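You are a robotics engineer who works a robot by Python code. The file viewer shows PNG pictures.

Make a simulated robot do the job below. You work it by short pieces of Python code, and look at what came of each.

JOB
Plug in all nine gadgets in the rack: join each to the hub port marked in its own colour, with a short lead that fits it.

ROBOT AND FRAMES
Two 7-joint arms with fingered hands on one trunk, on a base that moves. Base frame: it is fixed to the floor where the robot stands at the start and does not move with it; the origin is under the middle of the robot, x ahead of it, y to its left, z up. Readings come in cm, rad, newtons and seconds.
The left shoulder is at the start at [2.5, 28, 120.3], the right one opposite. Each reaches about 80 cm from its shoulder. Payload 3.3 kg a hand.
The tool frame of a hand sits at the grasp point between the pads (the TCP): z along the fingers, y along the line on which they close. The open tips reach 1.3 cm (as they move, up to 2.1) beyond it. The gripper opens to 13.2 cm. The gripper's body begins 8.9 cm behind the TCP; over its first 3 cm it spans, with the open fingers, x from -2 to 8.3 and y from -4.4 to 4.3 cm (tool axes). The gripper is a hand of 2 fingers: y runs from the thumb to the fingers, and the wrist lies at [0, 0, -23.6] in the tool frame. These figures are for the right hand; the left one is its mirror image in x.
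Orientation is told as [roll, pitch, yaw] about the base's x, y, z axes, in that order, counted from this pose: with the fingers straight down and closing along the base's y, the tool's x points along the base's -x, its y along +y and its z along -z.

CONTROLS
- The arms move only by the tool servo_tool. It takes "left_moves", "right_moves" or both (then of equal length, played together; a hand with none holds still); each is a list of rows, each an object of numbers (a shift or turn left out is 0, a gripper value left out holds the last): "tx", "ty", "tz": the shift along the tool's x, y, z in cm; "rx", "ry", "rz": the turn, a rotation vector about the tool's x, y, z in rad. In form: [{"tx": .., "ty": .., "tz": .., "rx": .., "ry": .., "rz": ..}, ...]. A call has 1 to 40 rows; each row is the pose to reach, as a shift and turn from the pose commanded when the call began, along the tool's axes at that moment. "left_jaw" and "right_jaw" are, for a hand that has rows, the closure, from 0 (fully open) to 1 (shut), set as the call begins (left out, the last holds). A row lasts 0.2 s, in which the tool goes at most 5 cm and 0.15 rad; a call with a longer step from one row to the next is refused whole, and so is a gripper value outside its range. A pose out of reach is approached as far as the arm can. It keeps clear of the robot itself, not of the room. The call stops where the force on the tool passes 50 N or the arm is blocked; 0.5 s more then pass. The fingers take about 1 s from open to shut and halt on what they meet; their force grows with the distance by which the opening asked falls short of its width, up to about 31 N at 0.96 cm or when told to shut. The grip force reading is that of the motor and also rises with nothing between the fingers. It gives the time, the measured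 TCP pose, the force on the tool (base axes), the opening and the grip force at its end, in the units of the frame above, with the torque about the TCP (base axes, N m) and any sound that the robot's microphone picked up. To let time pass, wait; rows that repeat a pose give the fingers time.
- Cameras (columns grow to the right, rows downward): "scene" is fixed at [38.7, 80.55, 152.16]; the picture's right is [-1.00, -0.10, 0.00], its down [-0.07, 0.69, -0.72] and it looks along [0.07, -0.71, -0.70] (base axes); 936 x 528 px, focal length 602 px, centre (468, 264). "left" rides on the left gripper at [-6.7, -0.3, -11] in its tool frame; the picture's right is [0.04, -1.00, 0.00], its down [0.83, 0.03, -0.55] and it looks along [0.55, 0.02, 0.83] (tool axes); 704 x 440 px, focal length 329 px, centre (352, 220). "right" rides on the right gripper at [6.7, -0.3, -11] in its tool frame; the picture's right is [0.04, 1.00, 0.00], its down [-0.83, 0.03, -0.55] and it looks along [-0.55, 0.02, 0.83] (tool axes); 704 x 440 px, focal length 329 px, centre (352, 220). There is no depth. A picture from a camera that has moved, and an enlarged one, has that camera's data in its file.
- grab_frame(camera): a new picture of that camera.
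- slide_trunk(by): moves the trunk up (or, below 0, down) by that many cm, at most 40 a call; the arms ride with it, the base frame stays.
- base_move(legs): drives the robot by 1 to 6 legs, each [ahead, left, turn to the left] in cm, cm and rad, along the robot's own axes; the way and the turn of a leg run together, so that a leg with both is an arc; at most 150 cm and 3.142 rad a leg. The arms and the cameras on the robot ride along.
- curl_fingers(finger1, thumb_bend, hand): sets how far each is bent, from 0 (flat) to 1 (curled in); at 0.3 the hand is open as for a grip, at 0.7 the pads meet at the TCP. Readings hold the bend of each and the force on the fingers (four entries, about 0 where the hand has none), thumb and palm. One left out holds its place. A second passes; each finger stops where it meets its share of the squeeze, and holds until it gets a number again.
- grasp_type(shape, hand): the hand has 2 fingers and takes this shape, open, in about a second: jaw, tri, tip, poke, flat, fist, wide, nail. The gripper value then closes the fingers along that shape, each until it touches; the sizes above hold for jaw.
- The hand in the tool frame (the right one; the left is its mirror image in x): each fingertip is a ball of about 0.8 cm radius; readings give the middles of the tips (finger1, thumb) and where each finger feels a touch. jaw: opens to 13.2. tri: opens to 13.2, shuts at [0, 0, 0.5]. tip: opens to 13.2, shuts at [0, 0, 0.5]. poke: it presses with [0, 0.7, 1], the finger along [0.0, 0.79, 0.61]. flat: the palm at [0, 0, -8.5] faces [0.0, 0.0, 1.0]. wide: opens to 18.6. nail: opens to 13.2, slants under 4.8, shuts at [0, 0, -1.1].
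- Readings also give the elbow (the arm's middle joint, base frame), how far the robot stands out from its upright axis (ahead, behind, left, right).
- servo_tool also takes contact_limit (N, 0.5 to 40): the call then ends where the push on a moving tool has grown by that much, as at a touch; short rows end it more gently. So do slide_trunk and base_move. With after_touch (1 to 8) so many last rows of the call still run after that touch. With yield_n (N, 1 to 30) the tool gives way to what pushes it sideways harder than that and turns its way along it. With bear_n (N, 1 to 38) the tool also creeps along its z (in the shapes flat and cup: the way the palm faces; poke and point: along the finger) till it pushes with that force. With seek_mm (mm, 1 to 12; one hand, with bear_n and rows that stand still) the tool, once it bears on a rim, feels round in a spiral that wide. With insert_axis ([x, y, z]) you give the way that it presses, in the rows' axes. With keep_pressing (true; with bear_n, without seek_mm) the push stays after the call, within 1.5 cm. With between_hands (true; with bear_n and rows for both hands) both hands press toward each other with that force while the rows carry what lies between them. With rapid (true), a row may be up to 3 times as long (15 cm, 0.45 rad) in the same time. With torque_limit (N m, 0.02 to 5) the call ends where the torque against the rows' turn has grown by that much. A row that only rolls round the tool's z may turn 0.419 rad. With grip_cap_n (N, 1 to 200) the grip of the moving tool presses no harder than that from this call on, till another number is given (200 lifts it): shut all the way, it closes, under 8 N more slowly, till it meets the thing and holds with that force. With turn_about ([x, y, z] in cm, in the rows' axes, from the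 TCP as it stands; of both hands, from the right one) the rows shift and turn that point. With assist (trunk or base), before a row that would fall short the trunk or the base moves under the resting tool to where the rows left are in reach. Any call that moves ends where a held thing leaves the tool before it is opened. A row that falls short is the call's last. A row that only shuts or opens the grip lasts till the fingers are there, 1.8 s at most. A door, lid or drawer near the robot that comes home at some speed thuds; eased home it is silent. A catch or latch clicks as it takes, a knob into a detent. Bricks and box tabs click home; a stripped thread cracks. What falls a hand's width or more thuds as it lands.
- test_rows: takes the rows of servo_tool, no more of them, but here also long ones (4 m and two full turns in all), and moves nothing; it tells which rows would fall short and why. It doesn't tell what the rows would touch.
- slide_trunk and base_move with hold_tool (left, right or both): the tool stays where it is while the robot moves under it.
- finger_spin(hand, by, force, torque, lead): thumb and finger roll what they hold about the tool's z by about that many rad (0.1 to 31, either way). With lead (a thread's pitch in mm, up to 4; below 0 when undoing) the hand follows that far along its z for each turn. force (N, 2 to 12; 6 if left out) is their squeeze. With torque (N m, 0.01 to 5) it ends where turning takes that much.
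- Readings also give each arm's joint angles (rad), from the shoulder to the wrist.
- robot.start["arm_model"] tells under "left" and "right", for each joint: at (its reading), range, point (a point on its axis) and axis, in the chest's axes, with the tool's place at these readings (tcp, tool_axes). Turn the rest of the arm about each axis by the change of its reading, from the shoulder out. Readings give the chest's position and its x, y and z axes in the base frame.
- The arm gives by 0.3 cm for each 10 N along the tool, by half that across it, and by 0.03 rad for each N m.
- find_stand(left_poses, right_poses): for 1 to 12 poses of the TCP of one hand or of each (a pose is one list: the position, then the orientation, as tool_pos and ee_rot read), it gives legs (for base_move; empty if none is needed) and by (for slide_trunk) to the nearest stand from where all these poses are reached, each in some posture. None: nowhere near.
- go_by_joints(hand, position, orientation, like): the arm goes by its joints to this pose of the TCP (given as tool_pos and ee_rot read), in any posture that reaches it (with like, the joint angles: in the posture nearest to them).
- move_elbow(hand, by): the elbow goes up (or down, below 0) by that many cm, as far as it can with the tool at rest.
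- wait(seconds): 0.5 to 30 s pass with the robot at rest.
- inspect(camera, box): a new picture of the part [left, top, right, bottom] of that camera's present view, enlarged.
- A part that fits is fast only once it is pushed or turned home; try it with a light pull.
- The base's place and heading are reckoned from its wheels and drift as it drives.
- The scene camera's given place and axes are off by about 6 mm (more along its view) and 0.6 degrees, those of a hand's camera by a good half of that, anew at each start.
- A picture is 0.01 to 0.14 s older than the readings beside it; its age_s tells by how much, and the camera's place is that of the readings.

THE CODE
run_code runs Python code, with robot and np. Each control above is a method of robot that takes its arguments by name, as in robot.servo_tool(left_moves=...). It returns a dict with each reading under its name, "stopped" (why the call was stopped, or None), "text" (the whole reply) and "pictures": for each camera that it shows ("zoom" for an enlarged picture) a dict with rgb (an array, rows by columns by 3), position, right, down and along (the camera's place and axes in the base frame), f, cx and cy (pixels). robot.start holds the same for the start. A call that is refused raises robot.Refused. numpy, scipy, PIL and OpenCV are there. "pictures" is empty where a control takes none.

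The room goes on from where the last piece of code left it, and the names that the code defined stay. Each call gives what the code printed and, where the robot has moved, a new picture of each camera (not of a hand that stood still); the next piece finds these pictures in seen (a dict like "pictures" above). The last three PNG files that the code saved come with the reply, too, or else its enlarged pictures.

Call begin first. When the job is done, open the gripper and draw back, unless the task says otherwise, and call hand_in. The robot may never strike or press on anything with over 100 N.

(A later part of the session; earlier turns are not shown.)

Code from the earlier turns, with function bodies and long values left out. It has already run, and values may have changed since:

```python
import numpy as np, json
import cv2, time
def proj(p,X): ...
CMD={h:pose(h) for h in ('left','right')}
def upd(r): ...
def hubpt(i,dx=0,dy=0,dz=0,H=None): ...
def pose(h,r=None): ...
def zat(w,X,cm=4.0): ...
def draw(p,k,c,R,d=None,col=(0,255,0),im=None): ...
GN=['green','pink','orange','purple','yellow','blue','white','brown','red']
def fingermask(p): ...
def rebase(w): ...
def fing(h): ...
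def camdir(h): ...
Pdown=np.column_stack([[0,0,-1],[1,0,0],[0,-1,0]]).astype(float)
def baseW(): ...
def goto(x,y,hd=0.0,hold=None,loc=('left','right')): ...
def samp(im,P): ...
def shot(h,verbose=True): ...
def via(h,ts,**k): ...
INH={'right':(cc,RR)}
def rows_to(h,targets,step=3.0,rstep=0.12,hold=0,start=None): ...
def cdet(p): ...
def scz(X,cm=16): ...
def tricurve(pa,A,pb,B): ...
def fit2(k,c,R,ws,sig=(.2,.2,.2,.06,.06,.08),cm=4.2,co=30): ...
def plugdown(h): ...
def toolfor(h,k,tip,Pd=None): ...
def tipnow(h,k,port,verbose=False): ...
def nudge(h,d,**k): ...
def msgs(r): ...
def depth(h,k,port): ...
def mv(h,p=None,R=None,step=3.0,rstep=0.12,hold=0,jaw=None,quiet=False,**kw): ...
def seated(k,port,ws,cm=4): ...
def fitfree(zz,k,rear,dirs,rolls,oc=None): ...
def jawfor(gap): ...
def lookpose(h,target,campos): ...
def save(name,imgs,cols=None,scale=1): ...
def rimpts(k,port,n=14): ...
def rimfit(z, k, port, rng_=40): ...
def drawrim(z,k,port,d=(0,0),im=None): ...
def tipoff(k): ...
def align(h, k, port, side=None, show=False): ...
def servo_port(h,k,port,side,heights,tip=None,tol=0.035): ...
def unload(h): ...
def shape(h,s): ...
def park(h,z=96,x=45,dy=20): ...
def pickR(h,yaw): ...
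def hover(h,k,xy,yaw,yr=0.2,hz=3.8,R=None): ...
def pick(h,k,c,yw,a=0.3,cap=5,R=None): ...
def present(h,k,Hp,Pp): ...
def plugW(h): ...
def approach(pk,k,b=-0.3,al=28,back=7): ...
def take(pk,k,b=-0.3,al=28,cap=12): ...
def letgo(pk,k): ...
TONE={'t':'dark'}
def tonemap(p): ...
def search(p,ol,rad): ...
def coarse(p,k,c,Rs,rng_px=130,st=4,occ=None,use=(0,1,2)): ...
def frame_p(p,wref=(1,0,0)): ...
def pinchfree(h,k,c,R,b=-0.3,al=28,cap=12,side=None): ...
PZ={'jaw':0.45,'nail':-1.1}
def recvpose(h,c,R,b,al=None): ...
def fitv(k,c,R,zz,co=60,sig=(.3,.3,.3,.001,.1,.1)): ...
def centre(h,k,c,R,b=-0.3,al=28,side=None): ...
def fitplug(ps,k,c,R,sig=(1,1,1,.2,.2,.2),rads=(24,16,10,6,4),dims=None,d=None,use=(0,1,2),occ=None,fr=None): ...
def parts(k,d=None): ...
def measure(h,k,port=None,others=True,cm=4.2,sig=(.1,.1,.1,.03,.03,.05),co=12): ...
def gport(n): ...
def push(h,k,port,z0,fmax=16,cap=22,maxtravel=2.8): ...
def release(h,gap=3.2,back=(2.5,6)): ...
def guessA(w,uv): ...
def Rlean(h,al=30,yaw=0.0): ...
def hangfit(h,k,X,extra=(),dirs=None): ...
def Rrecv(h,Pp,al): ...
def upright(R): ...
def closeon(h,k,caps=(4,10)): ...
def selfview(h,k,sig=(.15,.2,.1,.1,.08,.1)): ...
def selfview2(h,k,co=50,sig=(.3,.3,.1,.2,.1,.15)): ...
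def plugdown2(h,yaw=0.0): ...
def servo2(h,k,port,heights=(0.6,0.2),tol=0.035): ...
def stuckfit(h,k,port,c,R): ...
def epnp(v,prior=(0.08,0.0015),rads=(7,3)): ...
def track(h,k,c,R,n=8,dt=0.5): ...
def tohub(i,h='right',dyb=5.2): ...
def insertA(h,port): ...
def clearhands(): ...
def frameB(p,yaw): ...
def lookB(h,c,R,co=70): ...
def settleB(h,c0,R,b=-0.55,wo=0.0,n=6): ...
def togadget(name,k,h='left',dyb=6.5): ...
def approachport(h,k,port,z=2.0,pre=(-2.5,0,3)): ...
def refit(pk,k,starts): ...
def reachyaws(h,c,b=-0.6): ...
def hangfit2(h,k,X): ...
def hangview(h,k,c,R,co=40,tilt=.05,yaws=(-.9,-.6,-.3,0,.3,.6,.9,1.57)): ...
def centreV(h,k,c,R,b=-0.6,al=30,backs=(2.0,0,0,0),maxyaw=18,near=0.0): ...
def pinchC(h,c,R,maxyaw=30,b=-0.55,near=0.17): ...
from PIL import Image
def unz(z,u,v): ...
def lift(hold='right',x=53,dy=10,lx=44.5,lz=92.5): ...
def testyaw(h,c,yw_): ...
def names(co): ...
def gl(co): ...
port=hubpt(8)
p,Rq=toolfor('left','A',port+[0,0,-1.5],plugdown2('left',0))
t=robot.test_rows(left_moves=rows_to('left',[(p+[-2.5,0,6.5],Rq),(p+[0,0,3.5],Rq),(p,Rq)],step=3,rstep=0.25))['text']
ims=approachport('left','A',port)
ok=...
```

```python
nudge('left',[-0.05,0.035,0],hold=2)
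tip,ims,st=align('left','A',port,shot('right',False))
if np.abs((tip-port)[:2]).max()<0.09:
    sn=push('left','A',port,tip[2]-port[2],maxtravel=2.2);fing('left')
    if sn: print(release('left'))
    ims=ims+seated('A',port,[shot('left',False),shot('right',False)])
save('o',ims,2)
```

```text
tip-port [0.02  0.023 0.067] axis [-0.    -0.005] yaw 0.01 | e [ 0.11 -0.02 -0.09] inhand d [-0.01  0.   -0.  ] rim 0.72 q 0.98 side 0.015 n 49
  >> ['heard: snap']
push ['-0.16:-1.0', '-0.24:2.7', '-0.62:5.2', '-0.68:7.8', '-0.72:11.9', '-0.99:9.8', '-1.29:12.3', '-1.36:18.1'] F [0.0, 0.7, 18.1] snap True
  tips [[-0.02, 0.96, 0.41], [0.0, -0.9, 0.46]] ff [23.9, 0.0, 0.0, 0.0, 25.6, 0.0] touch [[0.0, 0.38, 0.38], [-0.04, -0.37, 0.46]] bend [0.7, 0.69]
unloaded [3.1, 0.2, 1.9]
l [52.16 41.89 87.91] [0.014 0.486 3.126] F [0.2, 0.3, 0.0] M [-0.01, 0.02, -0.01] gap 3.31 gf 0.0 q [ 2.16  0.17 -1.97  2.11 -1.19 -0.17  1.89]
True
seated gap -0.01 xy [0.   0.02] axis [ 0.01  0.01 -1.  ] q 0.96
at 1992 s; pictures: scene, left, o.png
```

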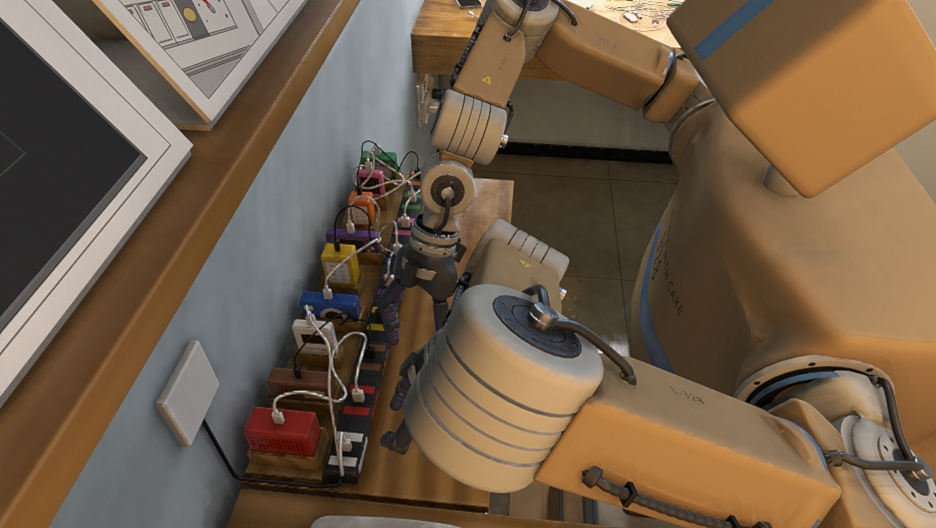

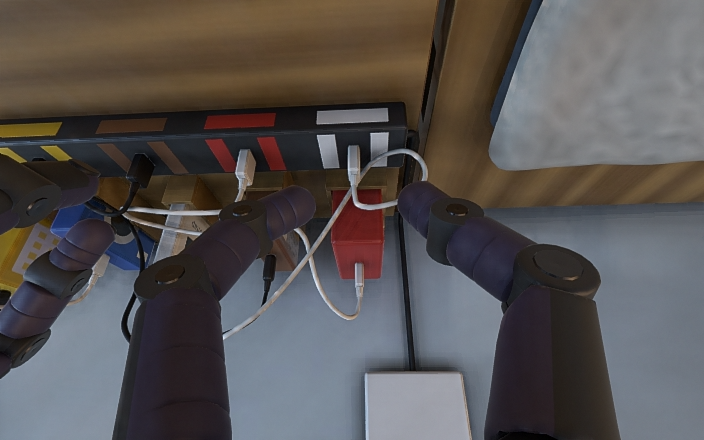

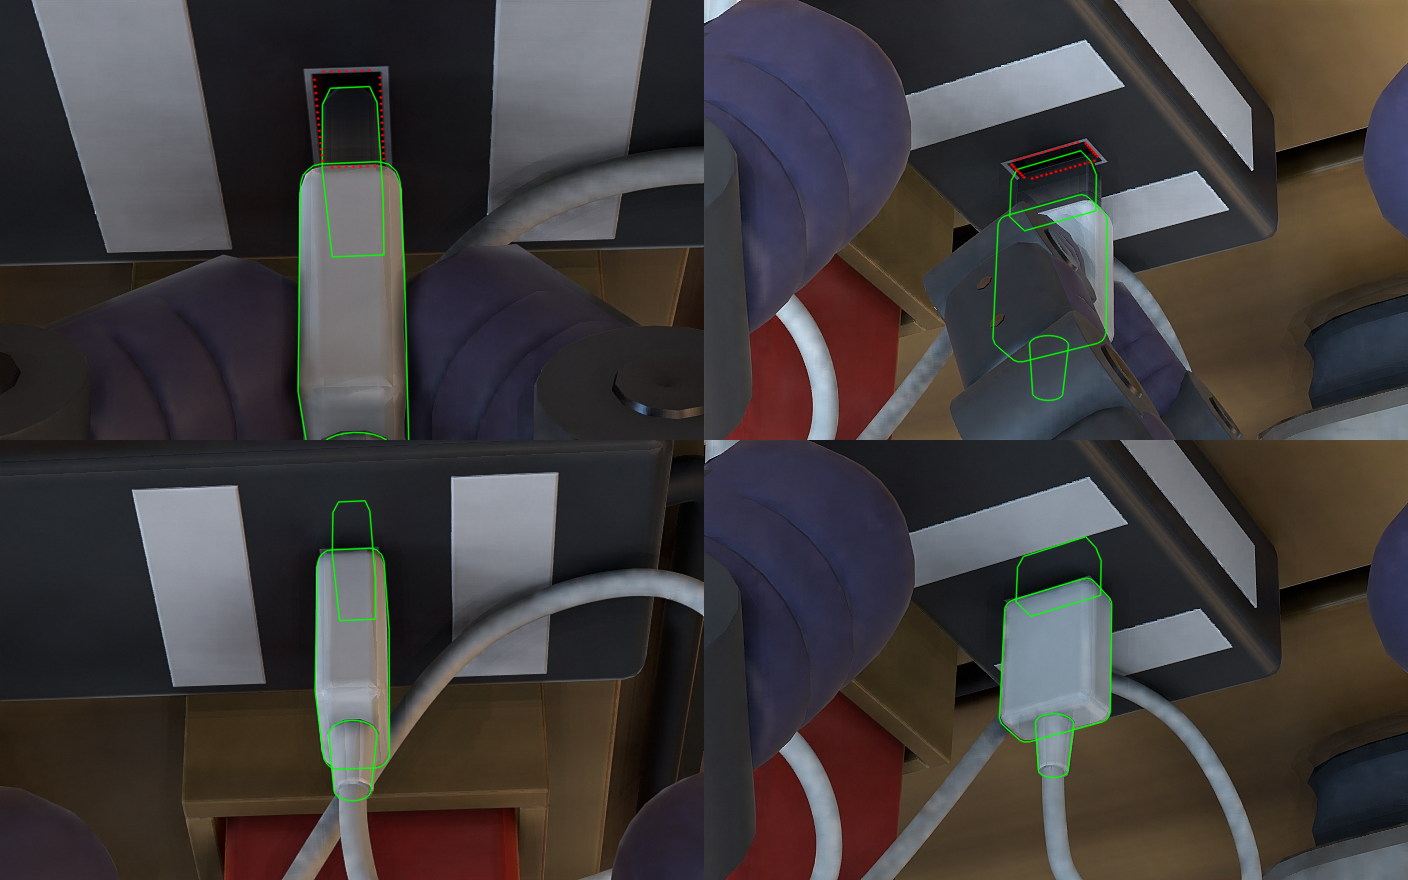

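```python
ok=via('left',[(CMD['left'][0]+[-3,3,5],CMD['left'][1])],quiet=True,contact_limit=4) and via('right',[(CMD['right'][0]+[-3,-3,5],CMD['right'][1])],quiet=True,contact_limit=4)
goto(9.0,22.0,0.0)
yb=baseW()[1]
print(via('left',[([47,yb+14,94],Rlean('left',12,0))],quiet=True,jaw=jawfor(9)),via('right',[([47,yb-14,94],Rlean('right',12,0))],quiet=True,jaw=jawfor(9)))
upd(robot.wait(seconds=1))
print(GN)
KG={'green':'C','pink':'C','orange':'B','purple':'C','yellow':'B','blue':'C','white':'C','brown':'B','red':'C'}
HN=['orange','green','pink','blue','purple','yellow','brown','red','white']
def tile(z,txt):
    im=z['rgb'][:,132:572].copy();im=cv2.resize(im,(330,330),interpolation=cv2.INTER_AREA);cv2.putText(im,txt,(6,22),cv2.FONT_HERSHEY_SIMPLEX,0.7,(0,255,0),2);return im
TH={};TG={}
def survey(h,idx):
    w=shot(h)
    for i in idx:
        TH[i]=tile(zat(w,hubpt(i)+[0,0,1],5),'hub '+HN[i]);TG[i]=tile(zat(w,gport(GN[i])+[0,0,1],5),GN[i])
survey('left',[6,7,8]);survey('right',[3,4,5])
Image.fromarray(np.vstack([np.hstack([TH[i] for i in range(3,9)]),np.hstack([TG[i] for i in range(3,9)])])).save('o.png')
```

```text
base [ 8.503 21.637 -0.005]
reloc n 203 d [ 0.125 -0.026 -0.001] rms 0.22 base [ 8.628 21.641 -0.007]
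True True
['green', 'pink', 'orange', 'purple', 'yellow', 'blue', 'white', 'brown', 'red']
pnp[l] n 109 dx [ 0.   -0.12 -0.11] mrad [ 0.4 -0.8 -0.4] rms 0.2
pnp[r] n 160 dx [ 0.04 -0.13 -0.03] mrad [0.4 2.  0.3] rms 0.15
at 2006 s; pictures: scene, right, left, o.png
```

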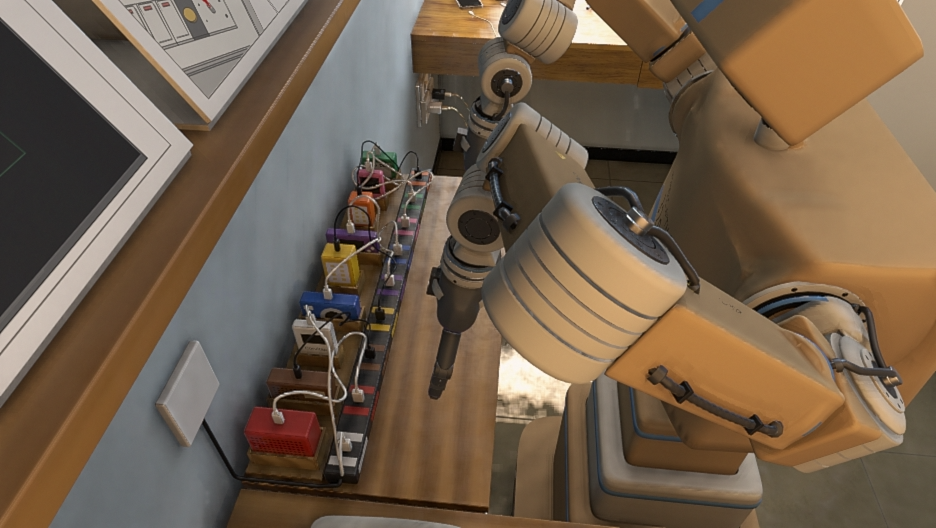

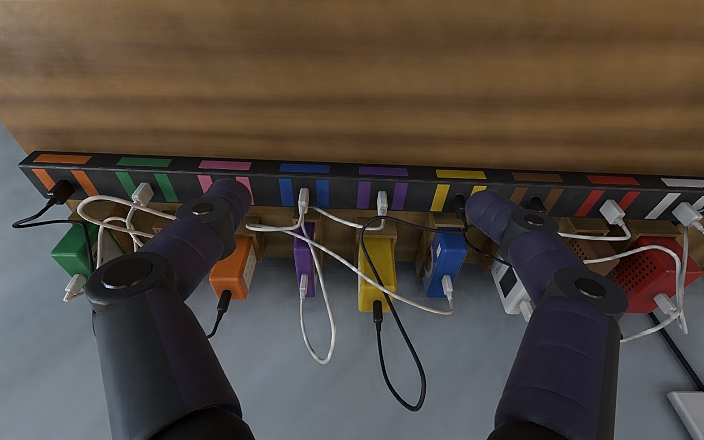

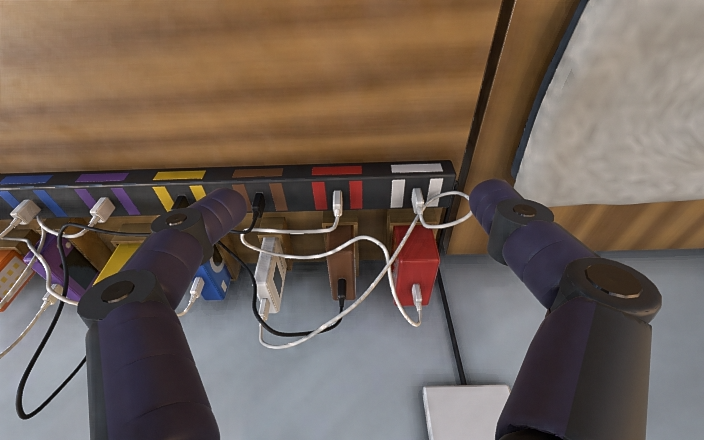

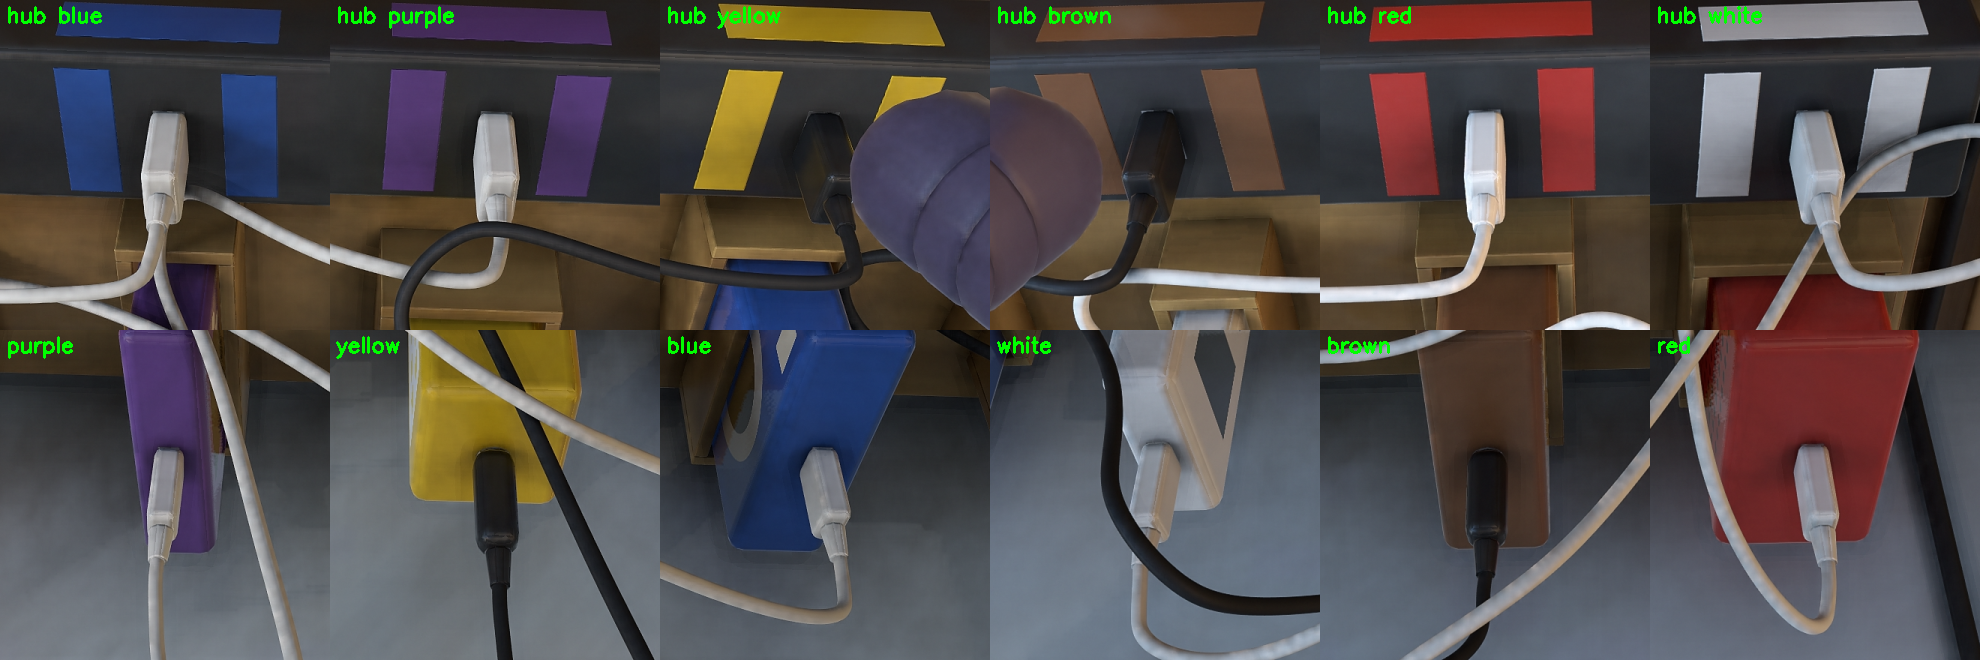

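```python
goto(7.5,1.7,0.0)
survey('right',[0,1,2])
w=shot('right',False);zz=zat(w,[63,-12.3,85],22)
Image.fromarray(np.vstack([np.hstack([TH[i] for i in range(3)]),np.hstack([TG[i] for i in range(3)])])).save('o.png')
Image.fromarray(zz['rgb']).save('p.png')
```

```text
base [7.84  1.91  0.008]
reloc n 269 d [ 0.005 -0.268 -0.002] rms 0.2 base [7.845 1.692 0.007]
pnp[r] n 126 dx [-0.05 -0.02  0.03] mrad [0.1 0.  0.2] rms 0.15
at 2008 s; pictures: scene, right, left, o.png, p.png
```

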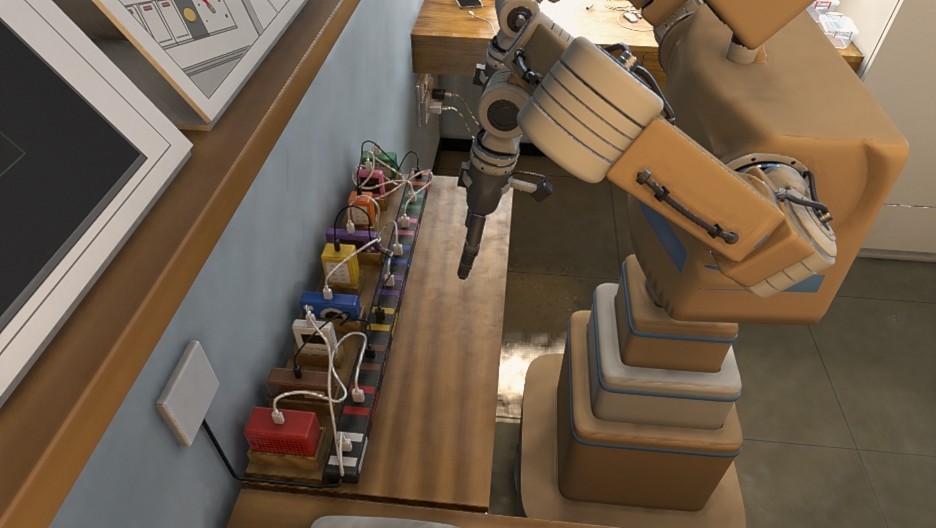

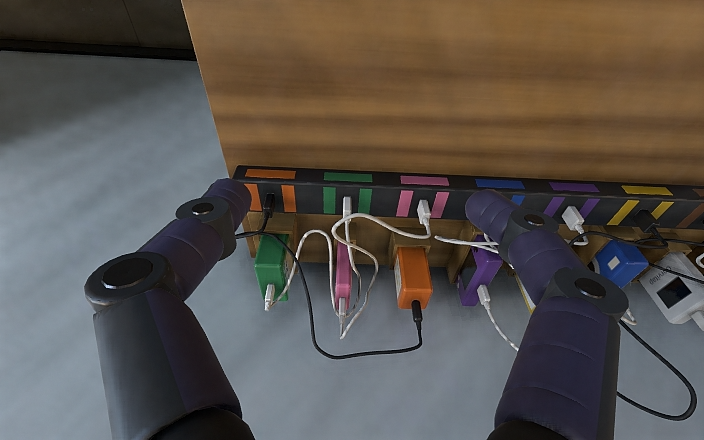

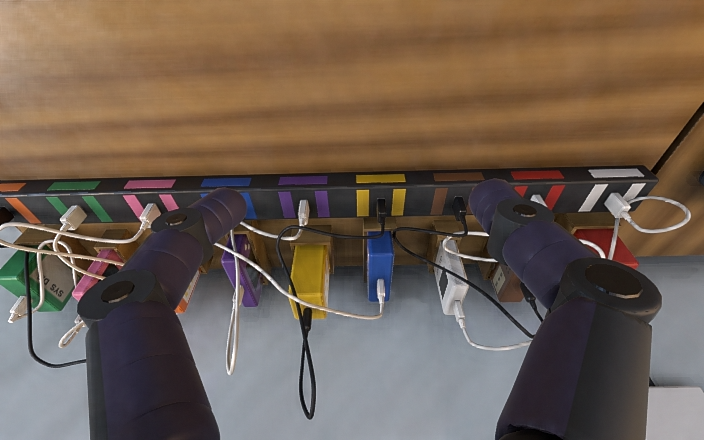

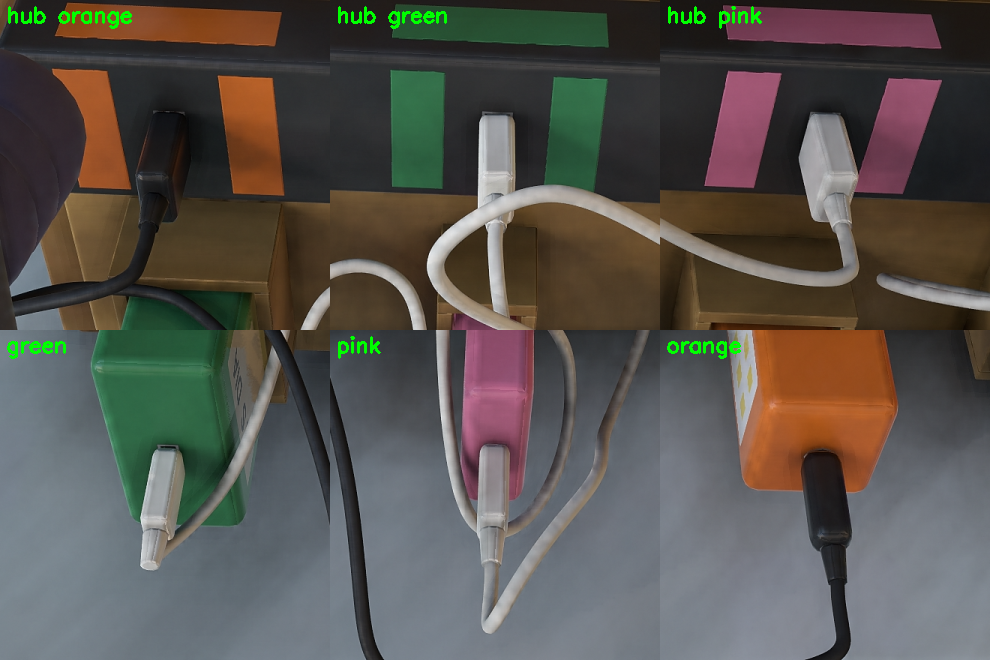

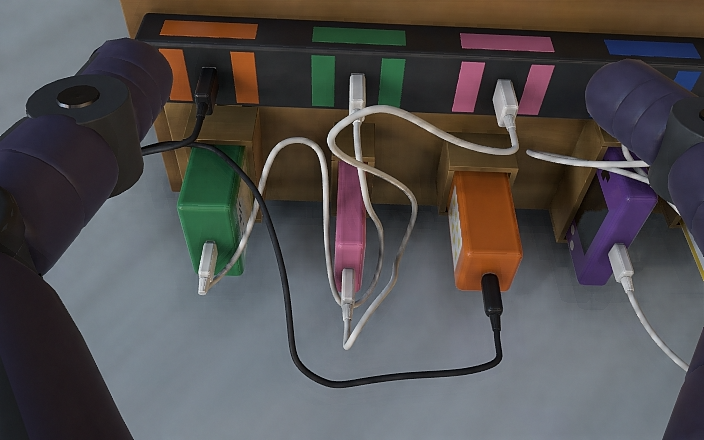

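```python
pg=gport('green');print(pg)
w1=shot('right');z1=zat(w1,pg+[0,0,0.8],2.5)
p,Rq=lookpose('right',pg+[0,0,9.0],np.array([38.5,-19.0,92.]));print(p)
ok=via('right',[(p,Rq)],step=1.5,contact_limit=3,hold=2)
w2=shot('right');z2=zat(w2,pg+[0,0,0.8],2.5);z3=zat(w2,gport('pink')+[0,0,0.8],2.5);z4=zat(w2,gport('orange')+[0,0,0.8],2.5)
save('o',[z1,z2,z3,z4],2)
```

```text
[ 67.485 -19.984  83.949]
pnp[r] n 126 dx [-0.05 -0.02  0.03] mrad [0.1 0.1 0.2] rms 0.17
[ 51.764 -18.901  92.09 ]
NO right hand would fall short: row 4 (row 4: joint 3, 4 at its end (1 is at the shoulder); short by 1.1 cm and 0.105 rad; the last pose is in reach with the trunk moved by 5.0 cm; with assist the robot looks for a place from which the rows are in reach)
right fingertips at the last pose, as now bent (base frame): [[52.7, -13.5, 91
pnp[r] n 125 dx [-0.05 -0.02  0.03] mrad [0.1 0.1 0.2] rms 0.17
at 2008 s; pictures: scene, o.png
```

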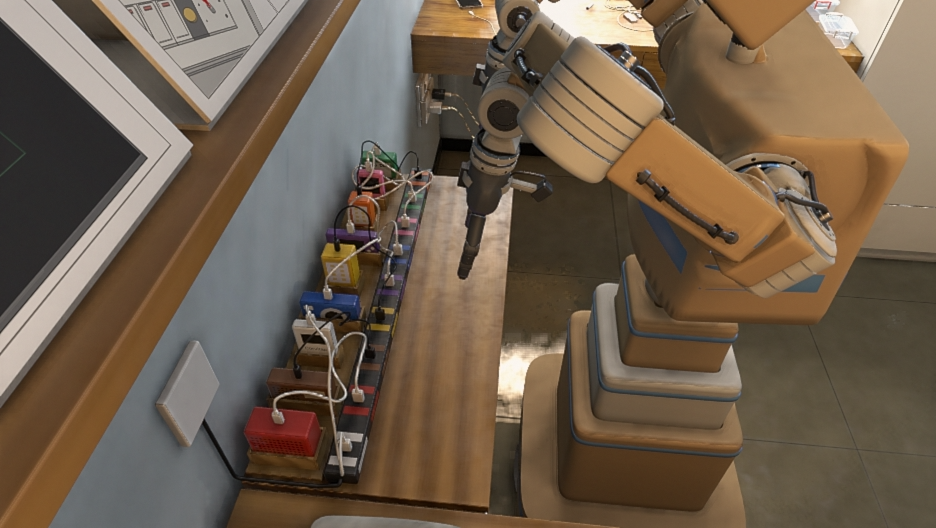

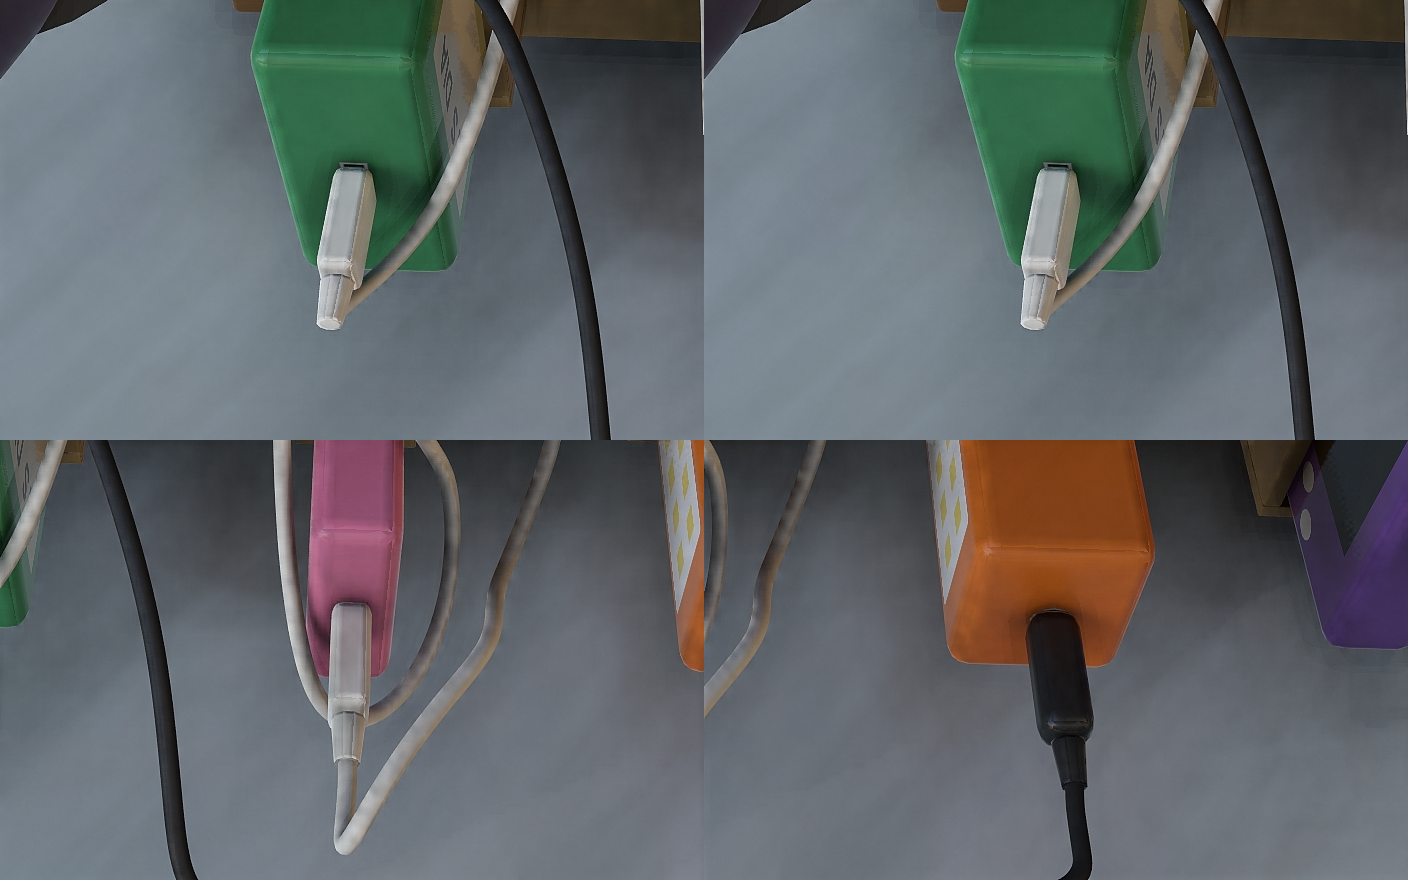

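```python
TONE['t']='white'
for cam_,tg in (([42,-17,92.],pg+[0,0,5]),([43,-14,92.],pg+[0,0,4]),([43,-17,93.],pg+[0,0,2])):
    p,Rq=lookpose('right',tg,np.array(cam_))
    t=robot.test_rows(right_moves=rows_to('right',[(p,Rq)],step=5,rstep=0.2))['text'];print(cam_,p.round(1),t[:120])
```

```text
[42, -17, 92.0] [ 55.1 -18.   90.1] every row is in reach
right fingertips at the last pose, as now bent (base frame): [[56.4, -12.6, 89.8], [55.3, -23.2, 8
[43, -14, 92.0] [ 55.8 -16.6  89.6] every row is in reach
right fingertips at the last pose, as now bent (base frame): [[57.7, -11.3, 89.2], [55.3, -21.7, 8
[43, -17, 93.0] [ 55.6 -18.   89. ] every row is in reach
right fingertips at the last pose, as now bent (base frame): [[56.9, -12.6, 88.7], [55.8, -23.2, 8
at 2008 s; pictures: scene
```

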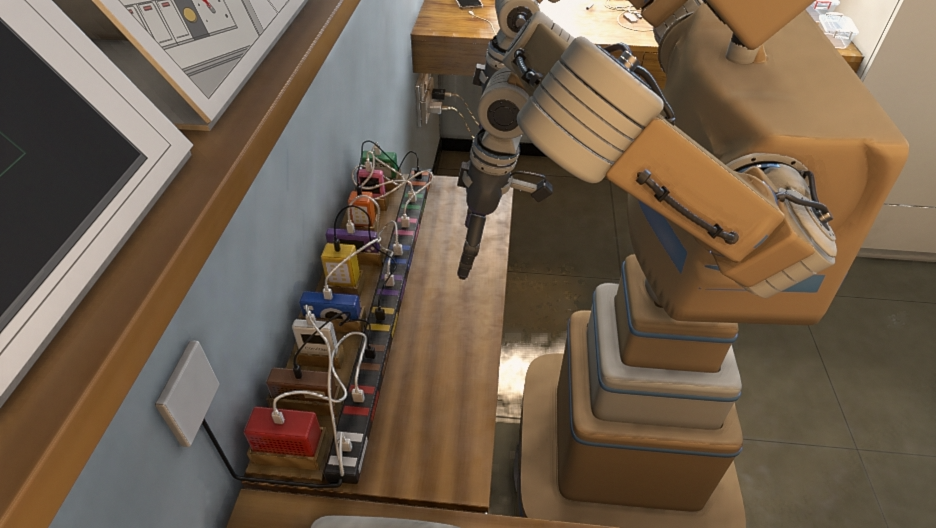

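```python
p,Rq=lookpose('right',pg+[0,0,5],np.array([42,-20.5,92.]))
ok=via('right',[(p,Rq)],step=1.2,contact_limit=3,hold=2,jaw=jawfor(4))
w2=shot('right');z2=zat(w2,pg+[0,0,0.8],2.5);z3=zat(w2,gport('pink')+[0,0,0.8],2.5)
c=pg+[0,0,1.0];zz=[z1,z2]
cc,RR,_,q=fitplug(zz,'C',c,Pdown,sig=(.3,.1,.1,.05,.08,.08),rads=(14,9,6,4),use=(0,2),occ=[fingermask(z) for z in zz]);print(cc-c,RR[:,0],q)
def big(z,X): 
    u,v=proj(z,X);u=int(u);v=int(v);return cv2.resize(z['rgb'][max(v-60,0):v+116,u-140:u+141],(704,440),interpolation=cv2.INTER_CUBIC)
save('o',[draw(z2,'C',cc,RR),z3,big(z2,pg),big(z3,gport('pink'))],2)
```

```text
r [ 55.12 -19.8   89.95] [-0.001 -0.875  0.018] F [0.8, 0.7, -0.2] M [0.03, 0.0, 0.0] gap 4.0 gf 0.0 q [ 2.15  0.41 -2.16  2.35 -1.24 -0.74  1.9 ]
pnp[r] n 80 dx [-0.02  0.01  0.01] mrad [ 0.   0.3 -0.8] rms 0.15
[-0.    -0.04   0.044] [-0.033 -0.002 -0.999] 0.9629629629629629
at 2014 s; pictures: scene, right, o.png
```

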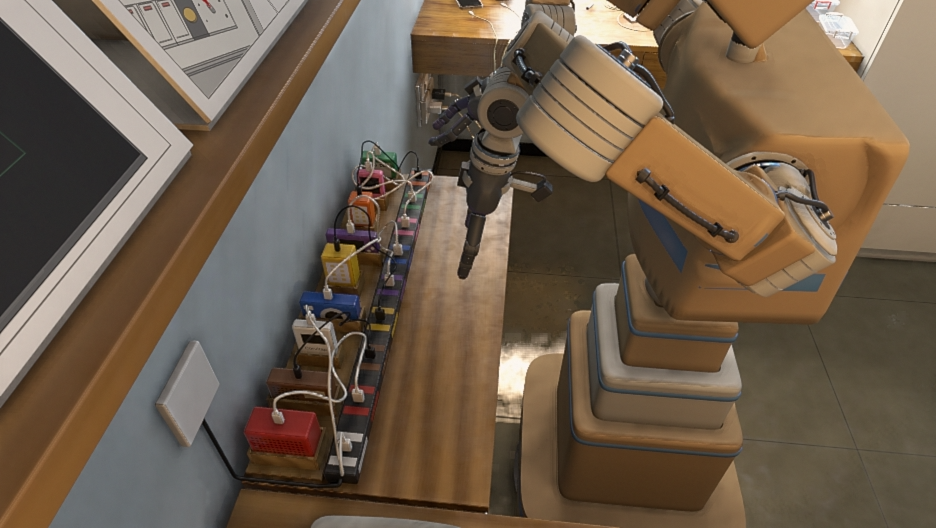

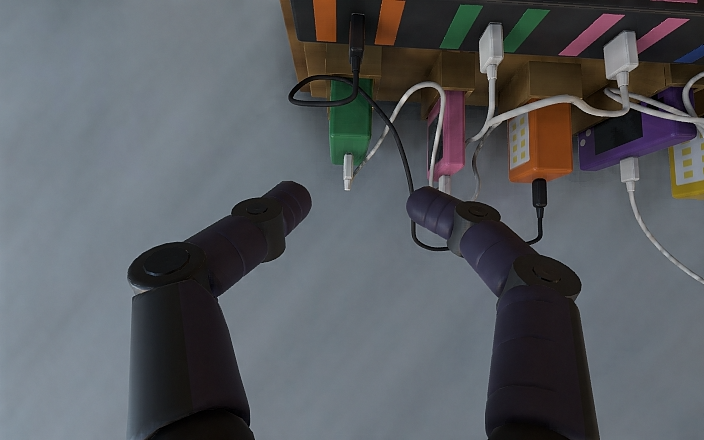

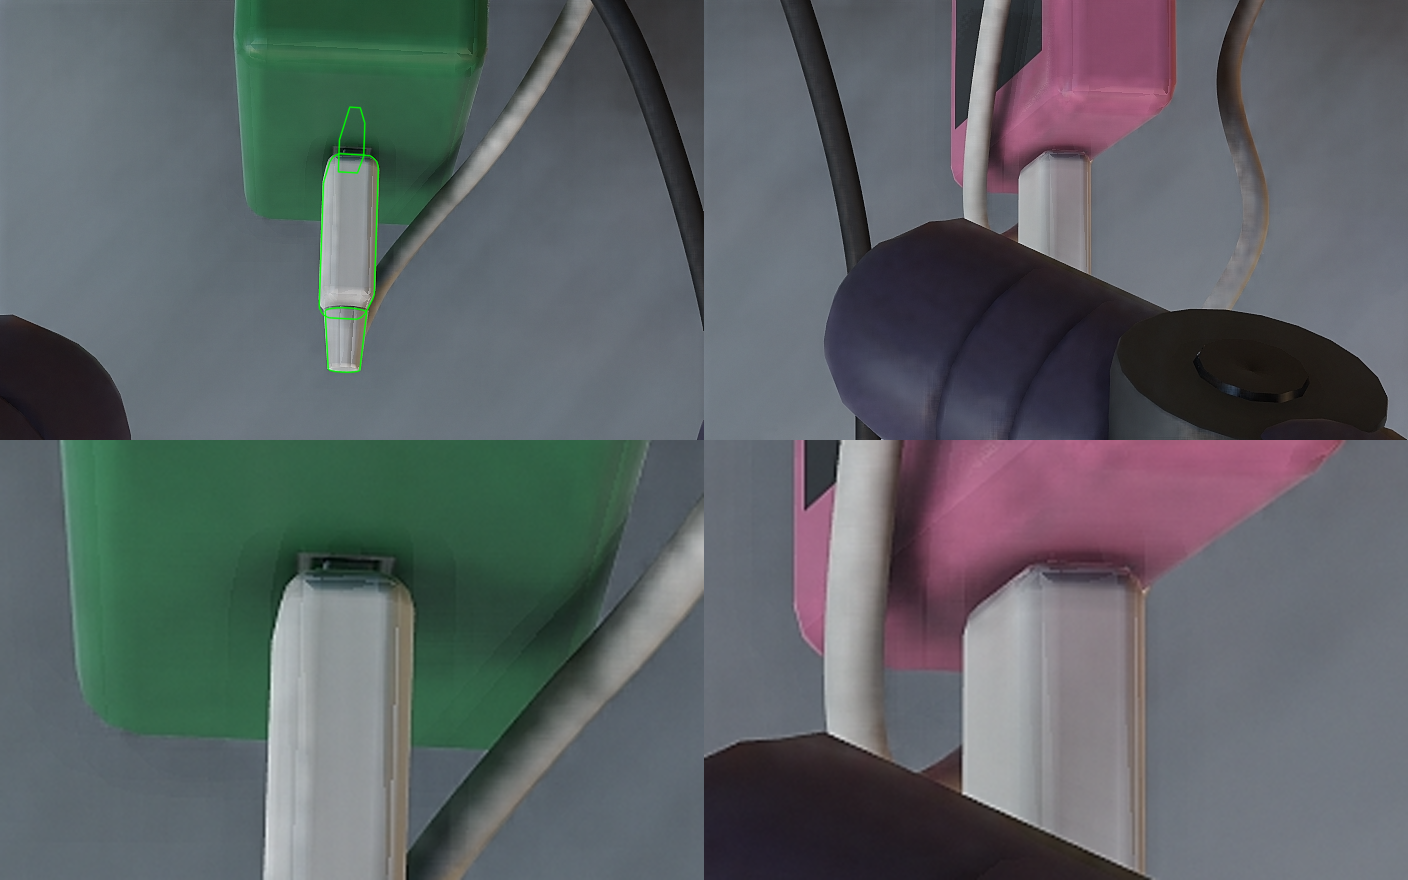

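```python
c=cc.copy();R=Pdown.copy()
mv('right',CMD['right'][0]+[-4,0,4],jaw=jawfor(1.7),step=1.0,hold=2,quiet=True,contact_limit=3)
pq,Rq=recvpose('right',c,R,-0.5,30);side=Rq[:,0]*camdir('right');print(pq,Rq[:,2])
ok=via('right',[([55,-20.5,94],Rq)],step=1.0,rstep=0.08,hold=2,quiet=True,contact_limit=3)
w=shot('right');rebase(w)
ok=ok and via('right',[(pq-5*Rq[:,2]+2*side+[0,0,1],Rq),(pq-3.5*Rq[:,2]+1.2*side,Rq)],step=0.7,rstep=0.08,hold=2,contact_limit=3)
if ok:
    c,R,im=hangview('right','C',c,R,yaws=(0,));save('o',[im])
```

```text
>> ['right hand out of reach, approached as far as the arm can: row 6 (row 6: joint 4 at its end (1 is at the shoulder); short by 0.8 cm and 0.0 rad)']
[ 67.26  -20.024  85.883] [ 0.5    0.    -0.866]
pnp[r] n 103 dx [-0.11 -0.03  0.  ] mrad [ 0.5 -0.3  0.6] rms 0.19
rebase [-0.142  0.146  0.029] [ 0.007 -0.002  0.006]
r [ 64.37 -20.18  88.34] [-0.003 -0.521 -0.001] F [-0.8, -0.4, -0.3] M [-0.02, 0.03, -0.01] gap 1.69 gf 0.0 q [ 2.12  0.37 -2.19  1.61 -0.95 -0.06  1.23]
moved [-0.    0.06 -0.04] z 85.0 yaw -4.3 tilt [-0.008 -0.008] q 0.87 n 0
at 2024 s; pictures: scene, right, o.png
```

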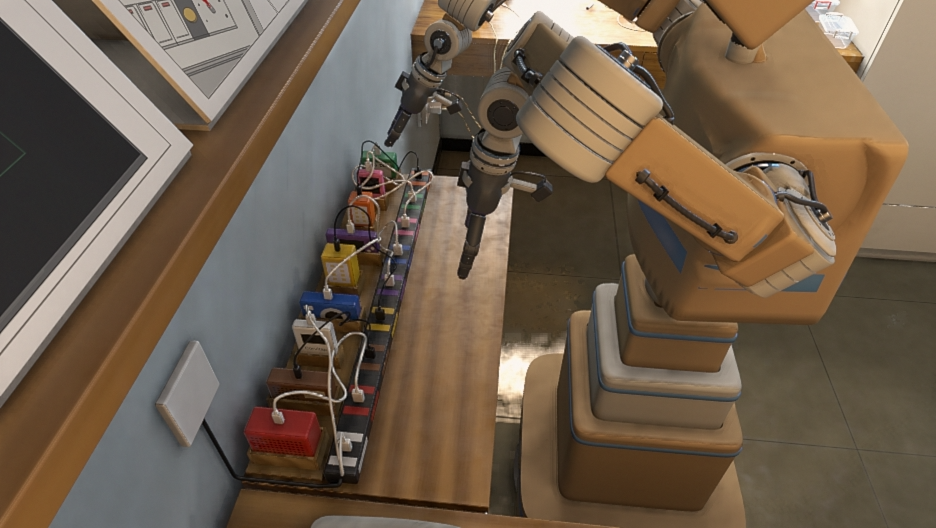

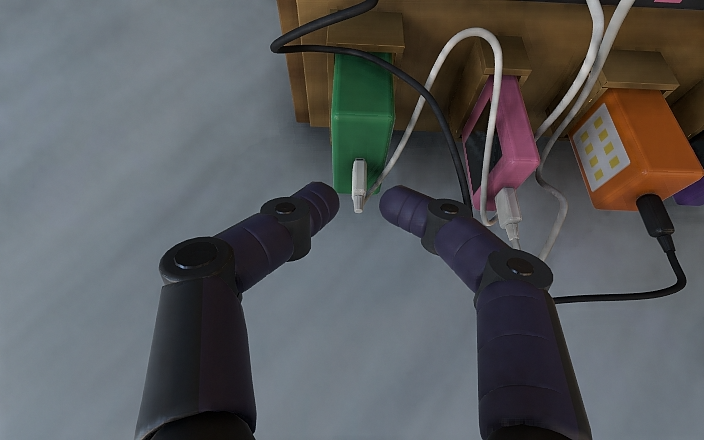

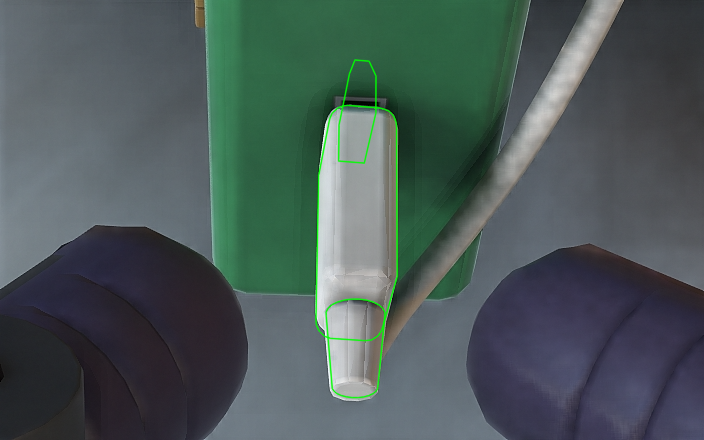

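```python
R=Pdown.copy()
for it in range(3):
    pq,Rq=recvpose('right',c,R,-0.45,30)
    r=mv('right',pq,Rq,step=0.4,hold=2,contact_limit=2.5,quiet=True)
    c,_,im=hangview('right','C',c,R,yaws=(0,));pt,Rt=CMD['right'];e=c-0.45*R[:,0]-pt-PZ['jaw']*Rt[:,2];print(e.round(2),r['stopped'])
    if np.abs(e).max()<0.09 or r['stopped']:break
ims=[im]
if not r['stopped']:
    INH['right']=(Rt.T@(c-pt),Rt.T@R)
    mv('right',jaw=1.0,hold=8,grip_cap_n=4);fing('right')
    mv('right',jaw=1.0,hold=4,grip_cap_n=10);fing('right')
    ims.append(selfview2('right','C'))
save('o',ims,2)
```

```text
moved [-0.   -0.01 -0.  ] z 85.0 yaw -4.5 tilt [-0.003 -0.01 ] q 0.85 n 0
[ 0.09 -0.03  0.01] None
moved [-0.   -0.08 -0.  ] z 85.0 yaw -4.1 tilt [-0.003 -0.012] q 0.84 n 0
[-0.09 -0.01 -0.02] None
moved [-0.    0.02  0.02] z 85.0 yaw -4.0 tilt [-0.001 -0.008] q 0.84 n 0
[-0.06  0.07  0.02] None
r [ 67.42 -20.03  85.89] [-0.002 -0.53  -0.009] F [-0.7, 0.2, 0.3] M [0.02, -0.02, -0.02] gap 0.12 gf 3.8 q [ 2.    0.34 -2.15  1.43 -0.93 -0.08  1.13]
  tips [[-0.01, 0.94, 0.58], [0.01, -0.99, 0.47]] ff [4.0, 0.0, 0.0, 0.1, 4.1, 0.0] touch [[-0.04, 0.46, 0.6], [0.03, -0.31, 0.48]] bend [0.69, 0.7]
r [ 67.42 -20.04  85.88] [-0.002 -0.53  -0.009] F [-0.5, 0.0, 0.2] M [0.0, 0.03, -0.01] gap 0.09 gf 9.9 q [ 2.    0.34 -2.15  1.43 -0.93 -0.08  1.13]
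  tips [[-0.01, 0.89, 0.56], [0.04, -1.01, 0.49]] ff [9.6, 0.0, 0.1, 0.0, 9.8, 0.0] touch [[0.01, 0.35, 0.5], [0.07, -0.34, 0.46]] bend [0.69, 0.7]
pinch in plug [-0.33  0.14  0.09] closing [-0.013 -0.049 -0.999] alpha 32.2 q 0.62
  touch in plug [array([-0.29,  0.14, -0.26]), array([-0.28,  0.1 ,  0.43])] tips [array([-0.26,  0.16, -0.81]), array([-0.27,  0.18,  1.1 ])]
at 2032 s; pictures: scene, right, o.png
```

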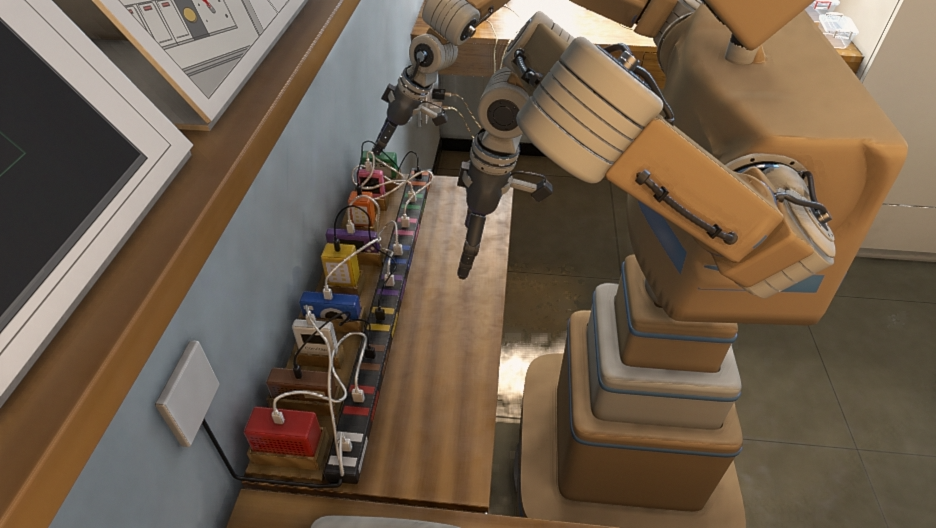

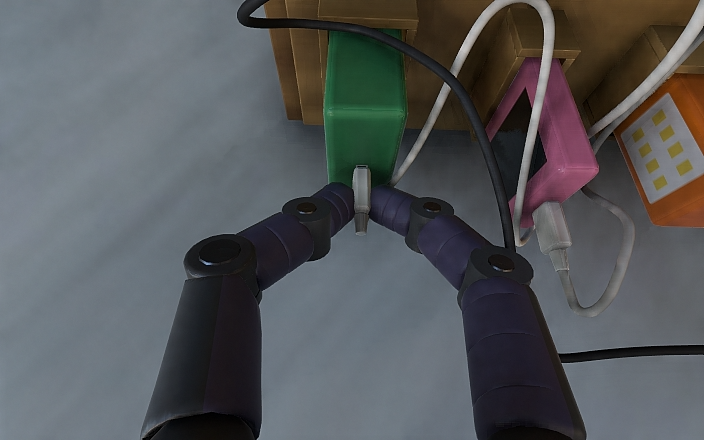

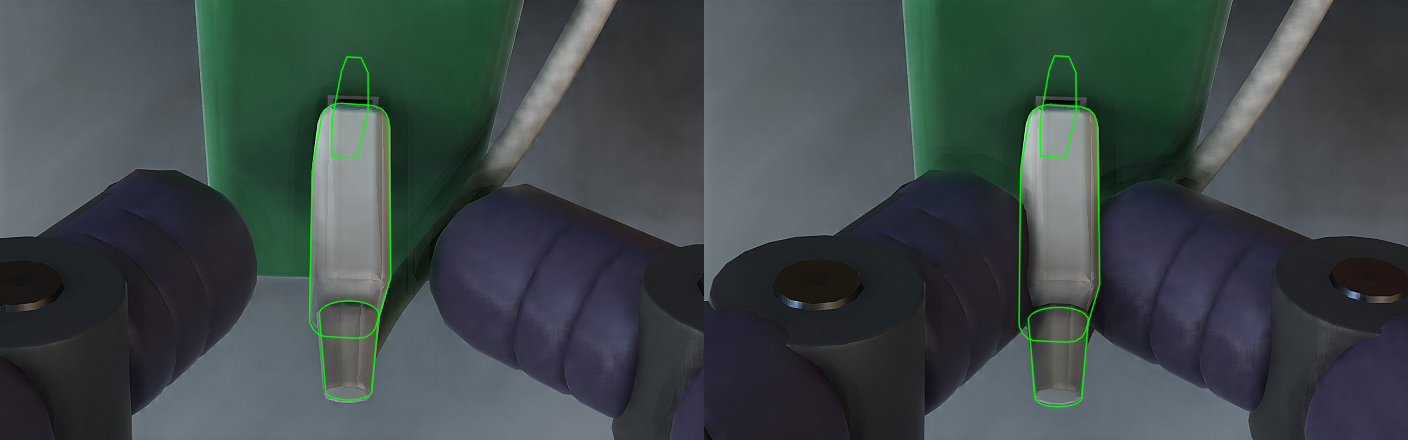

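```python
mv('right',jaw=1.0,hold=3,grip_cap_n=22,quiet=True);fing('right');z0=pose('right')[0][2]
for i in range(8):
    r=nudge('right',[0,0,-0.15],hold=2);F=r['right_wrist_force'];print(round(pose('right')[0][2]-z0,2),F)
    if F[2]>14 or r['stopped'] or np.hypot(F[0],F[1])>6:break
fing('right');w=shot('right',False);za=zat(w,pg+[0,0,0.8],2.5)
unload('right');w=shot('right',False);zb=zat(w,pg+[0,0,0.8],2.5)
save('o',[za,zb],2)
```

```text
tips [[-0.01, 0.89, 0.56], [0.03, -0.83, 0.37]] ff [19.9, 0.1, 0.0, 0.0, 20.1, 0.0] touch [[-0.03, 0.38, 0.55], [-0.03, -0.32, 0.47]] bend [0.69, 0.7]
-0.2 [0.8, -1.0, 1.3]
-0.25 [0.3, -0.8, 4.7]
-0.24 [0.7, -1.5, 6.3]
-0.26 [-0.3, -0.6, 9.1]
-0.28 [-0.1, -0.9, 11.3]
-0.33 [-1.2, -1.1, 15.0]
  tips [[-0.01, 0.89, 0.56], [0.03, -0.83, 0.37]] ff [23.5, 0.1, 0.1, 0.0, 25.7, 0.1] touch [[0.0, 0.42, 0.54], [0.01, -0.36, 0.34]] bend [0.7, 0.7]
unloaded [0.9, -1.2, 2.2]
at 2038 s; pictures: scene, o.png
```

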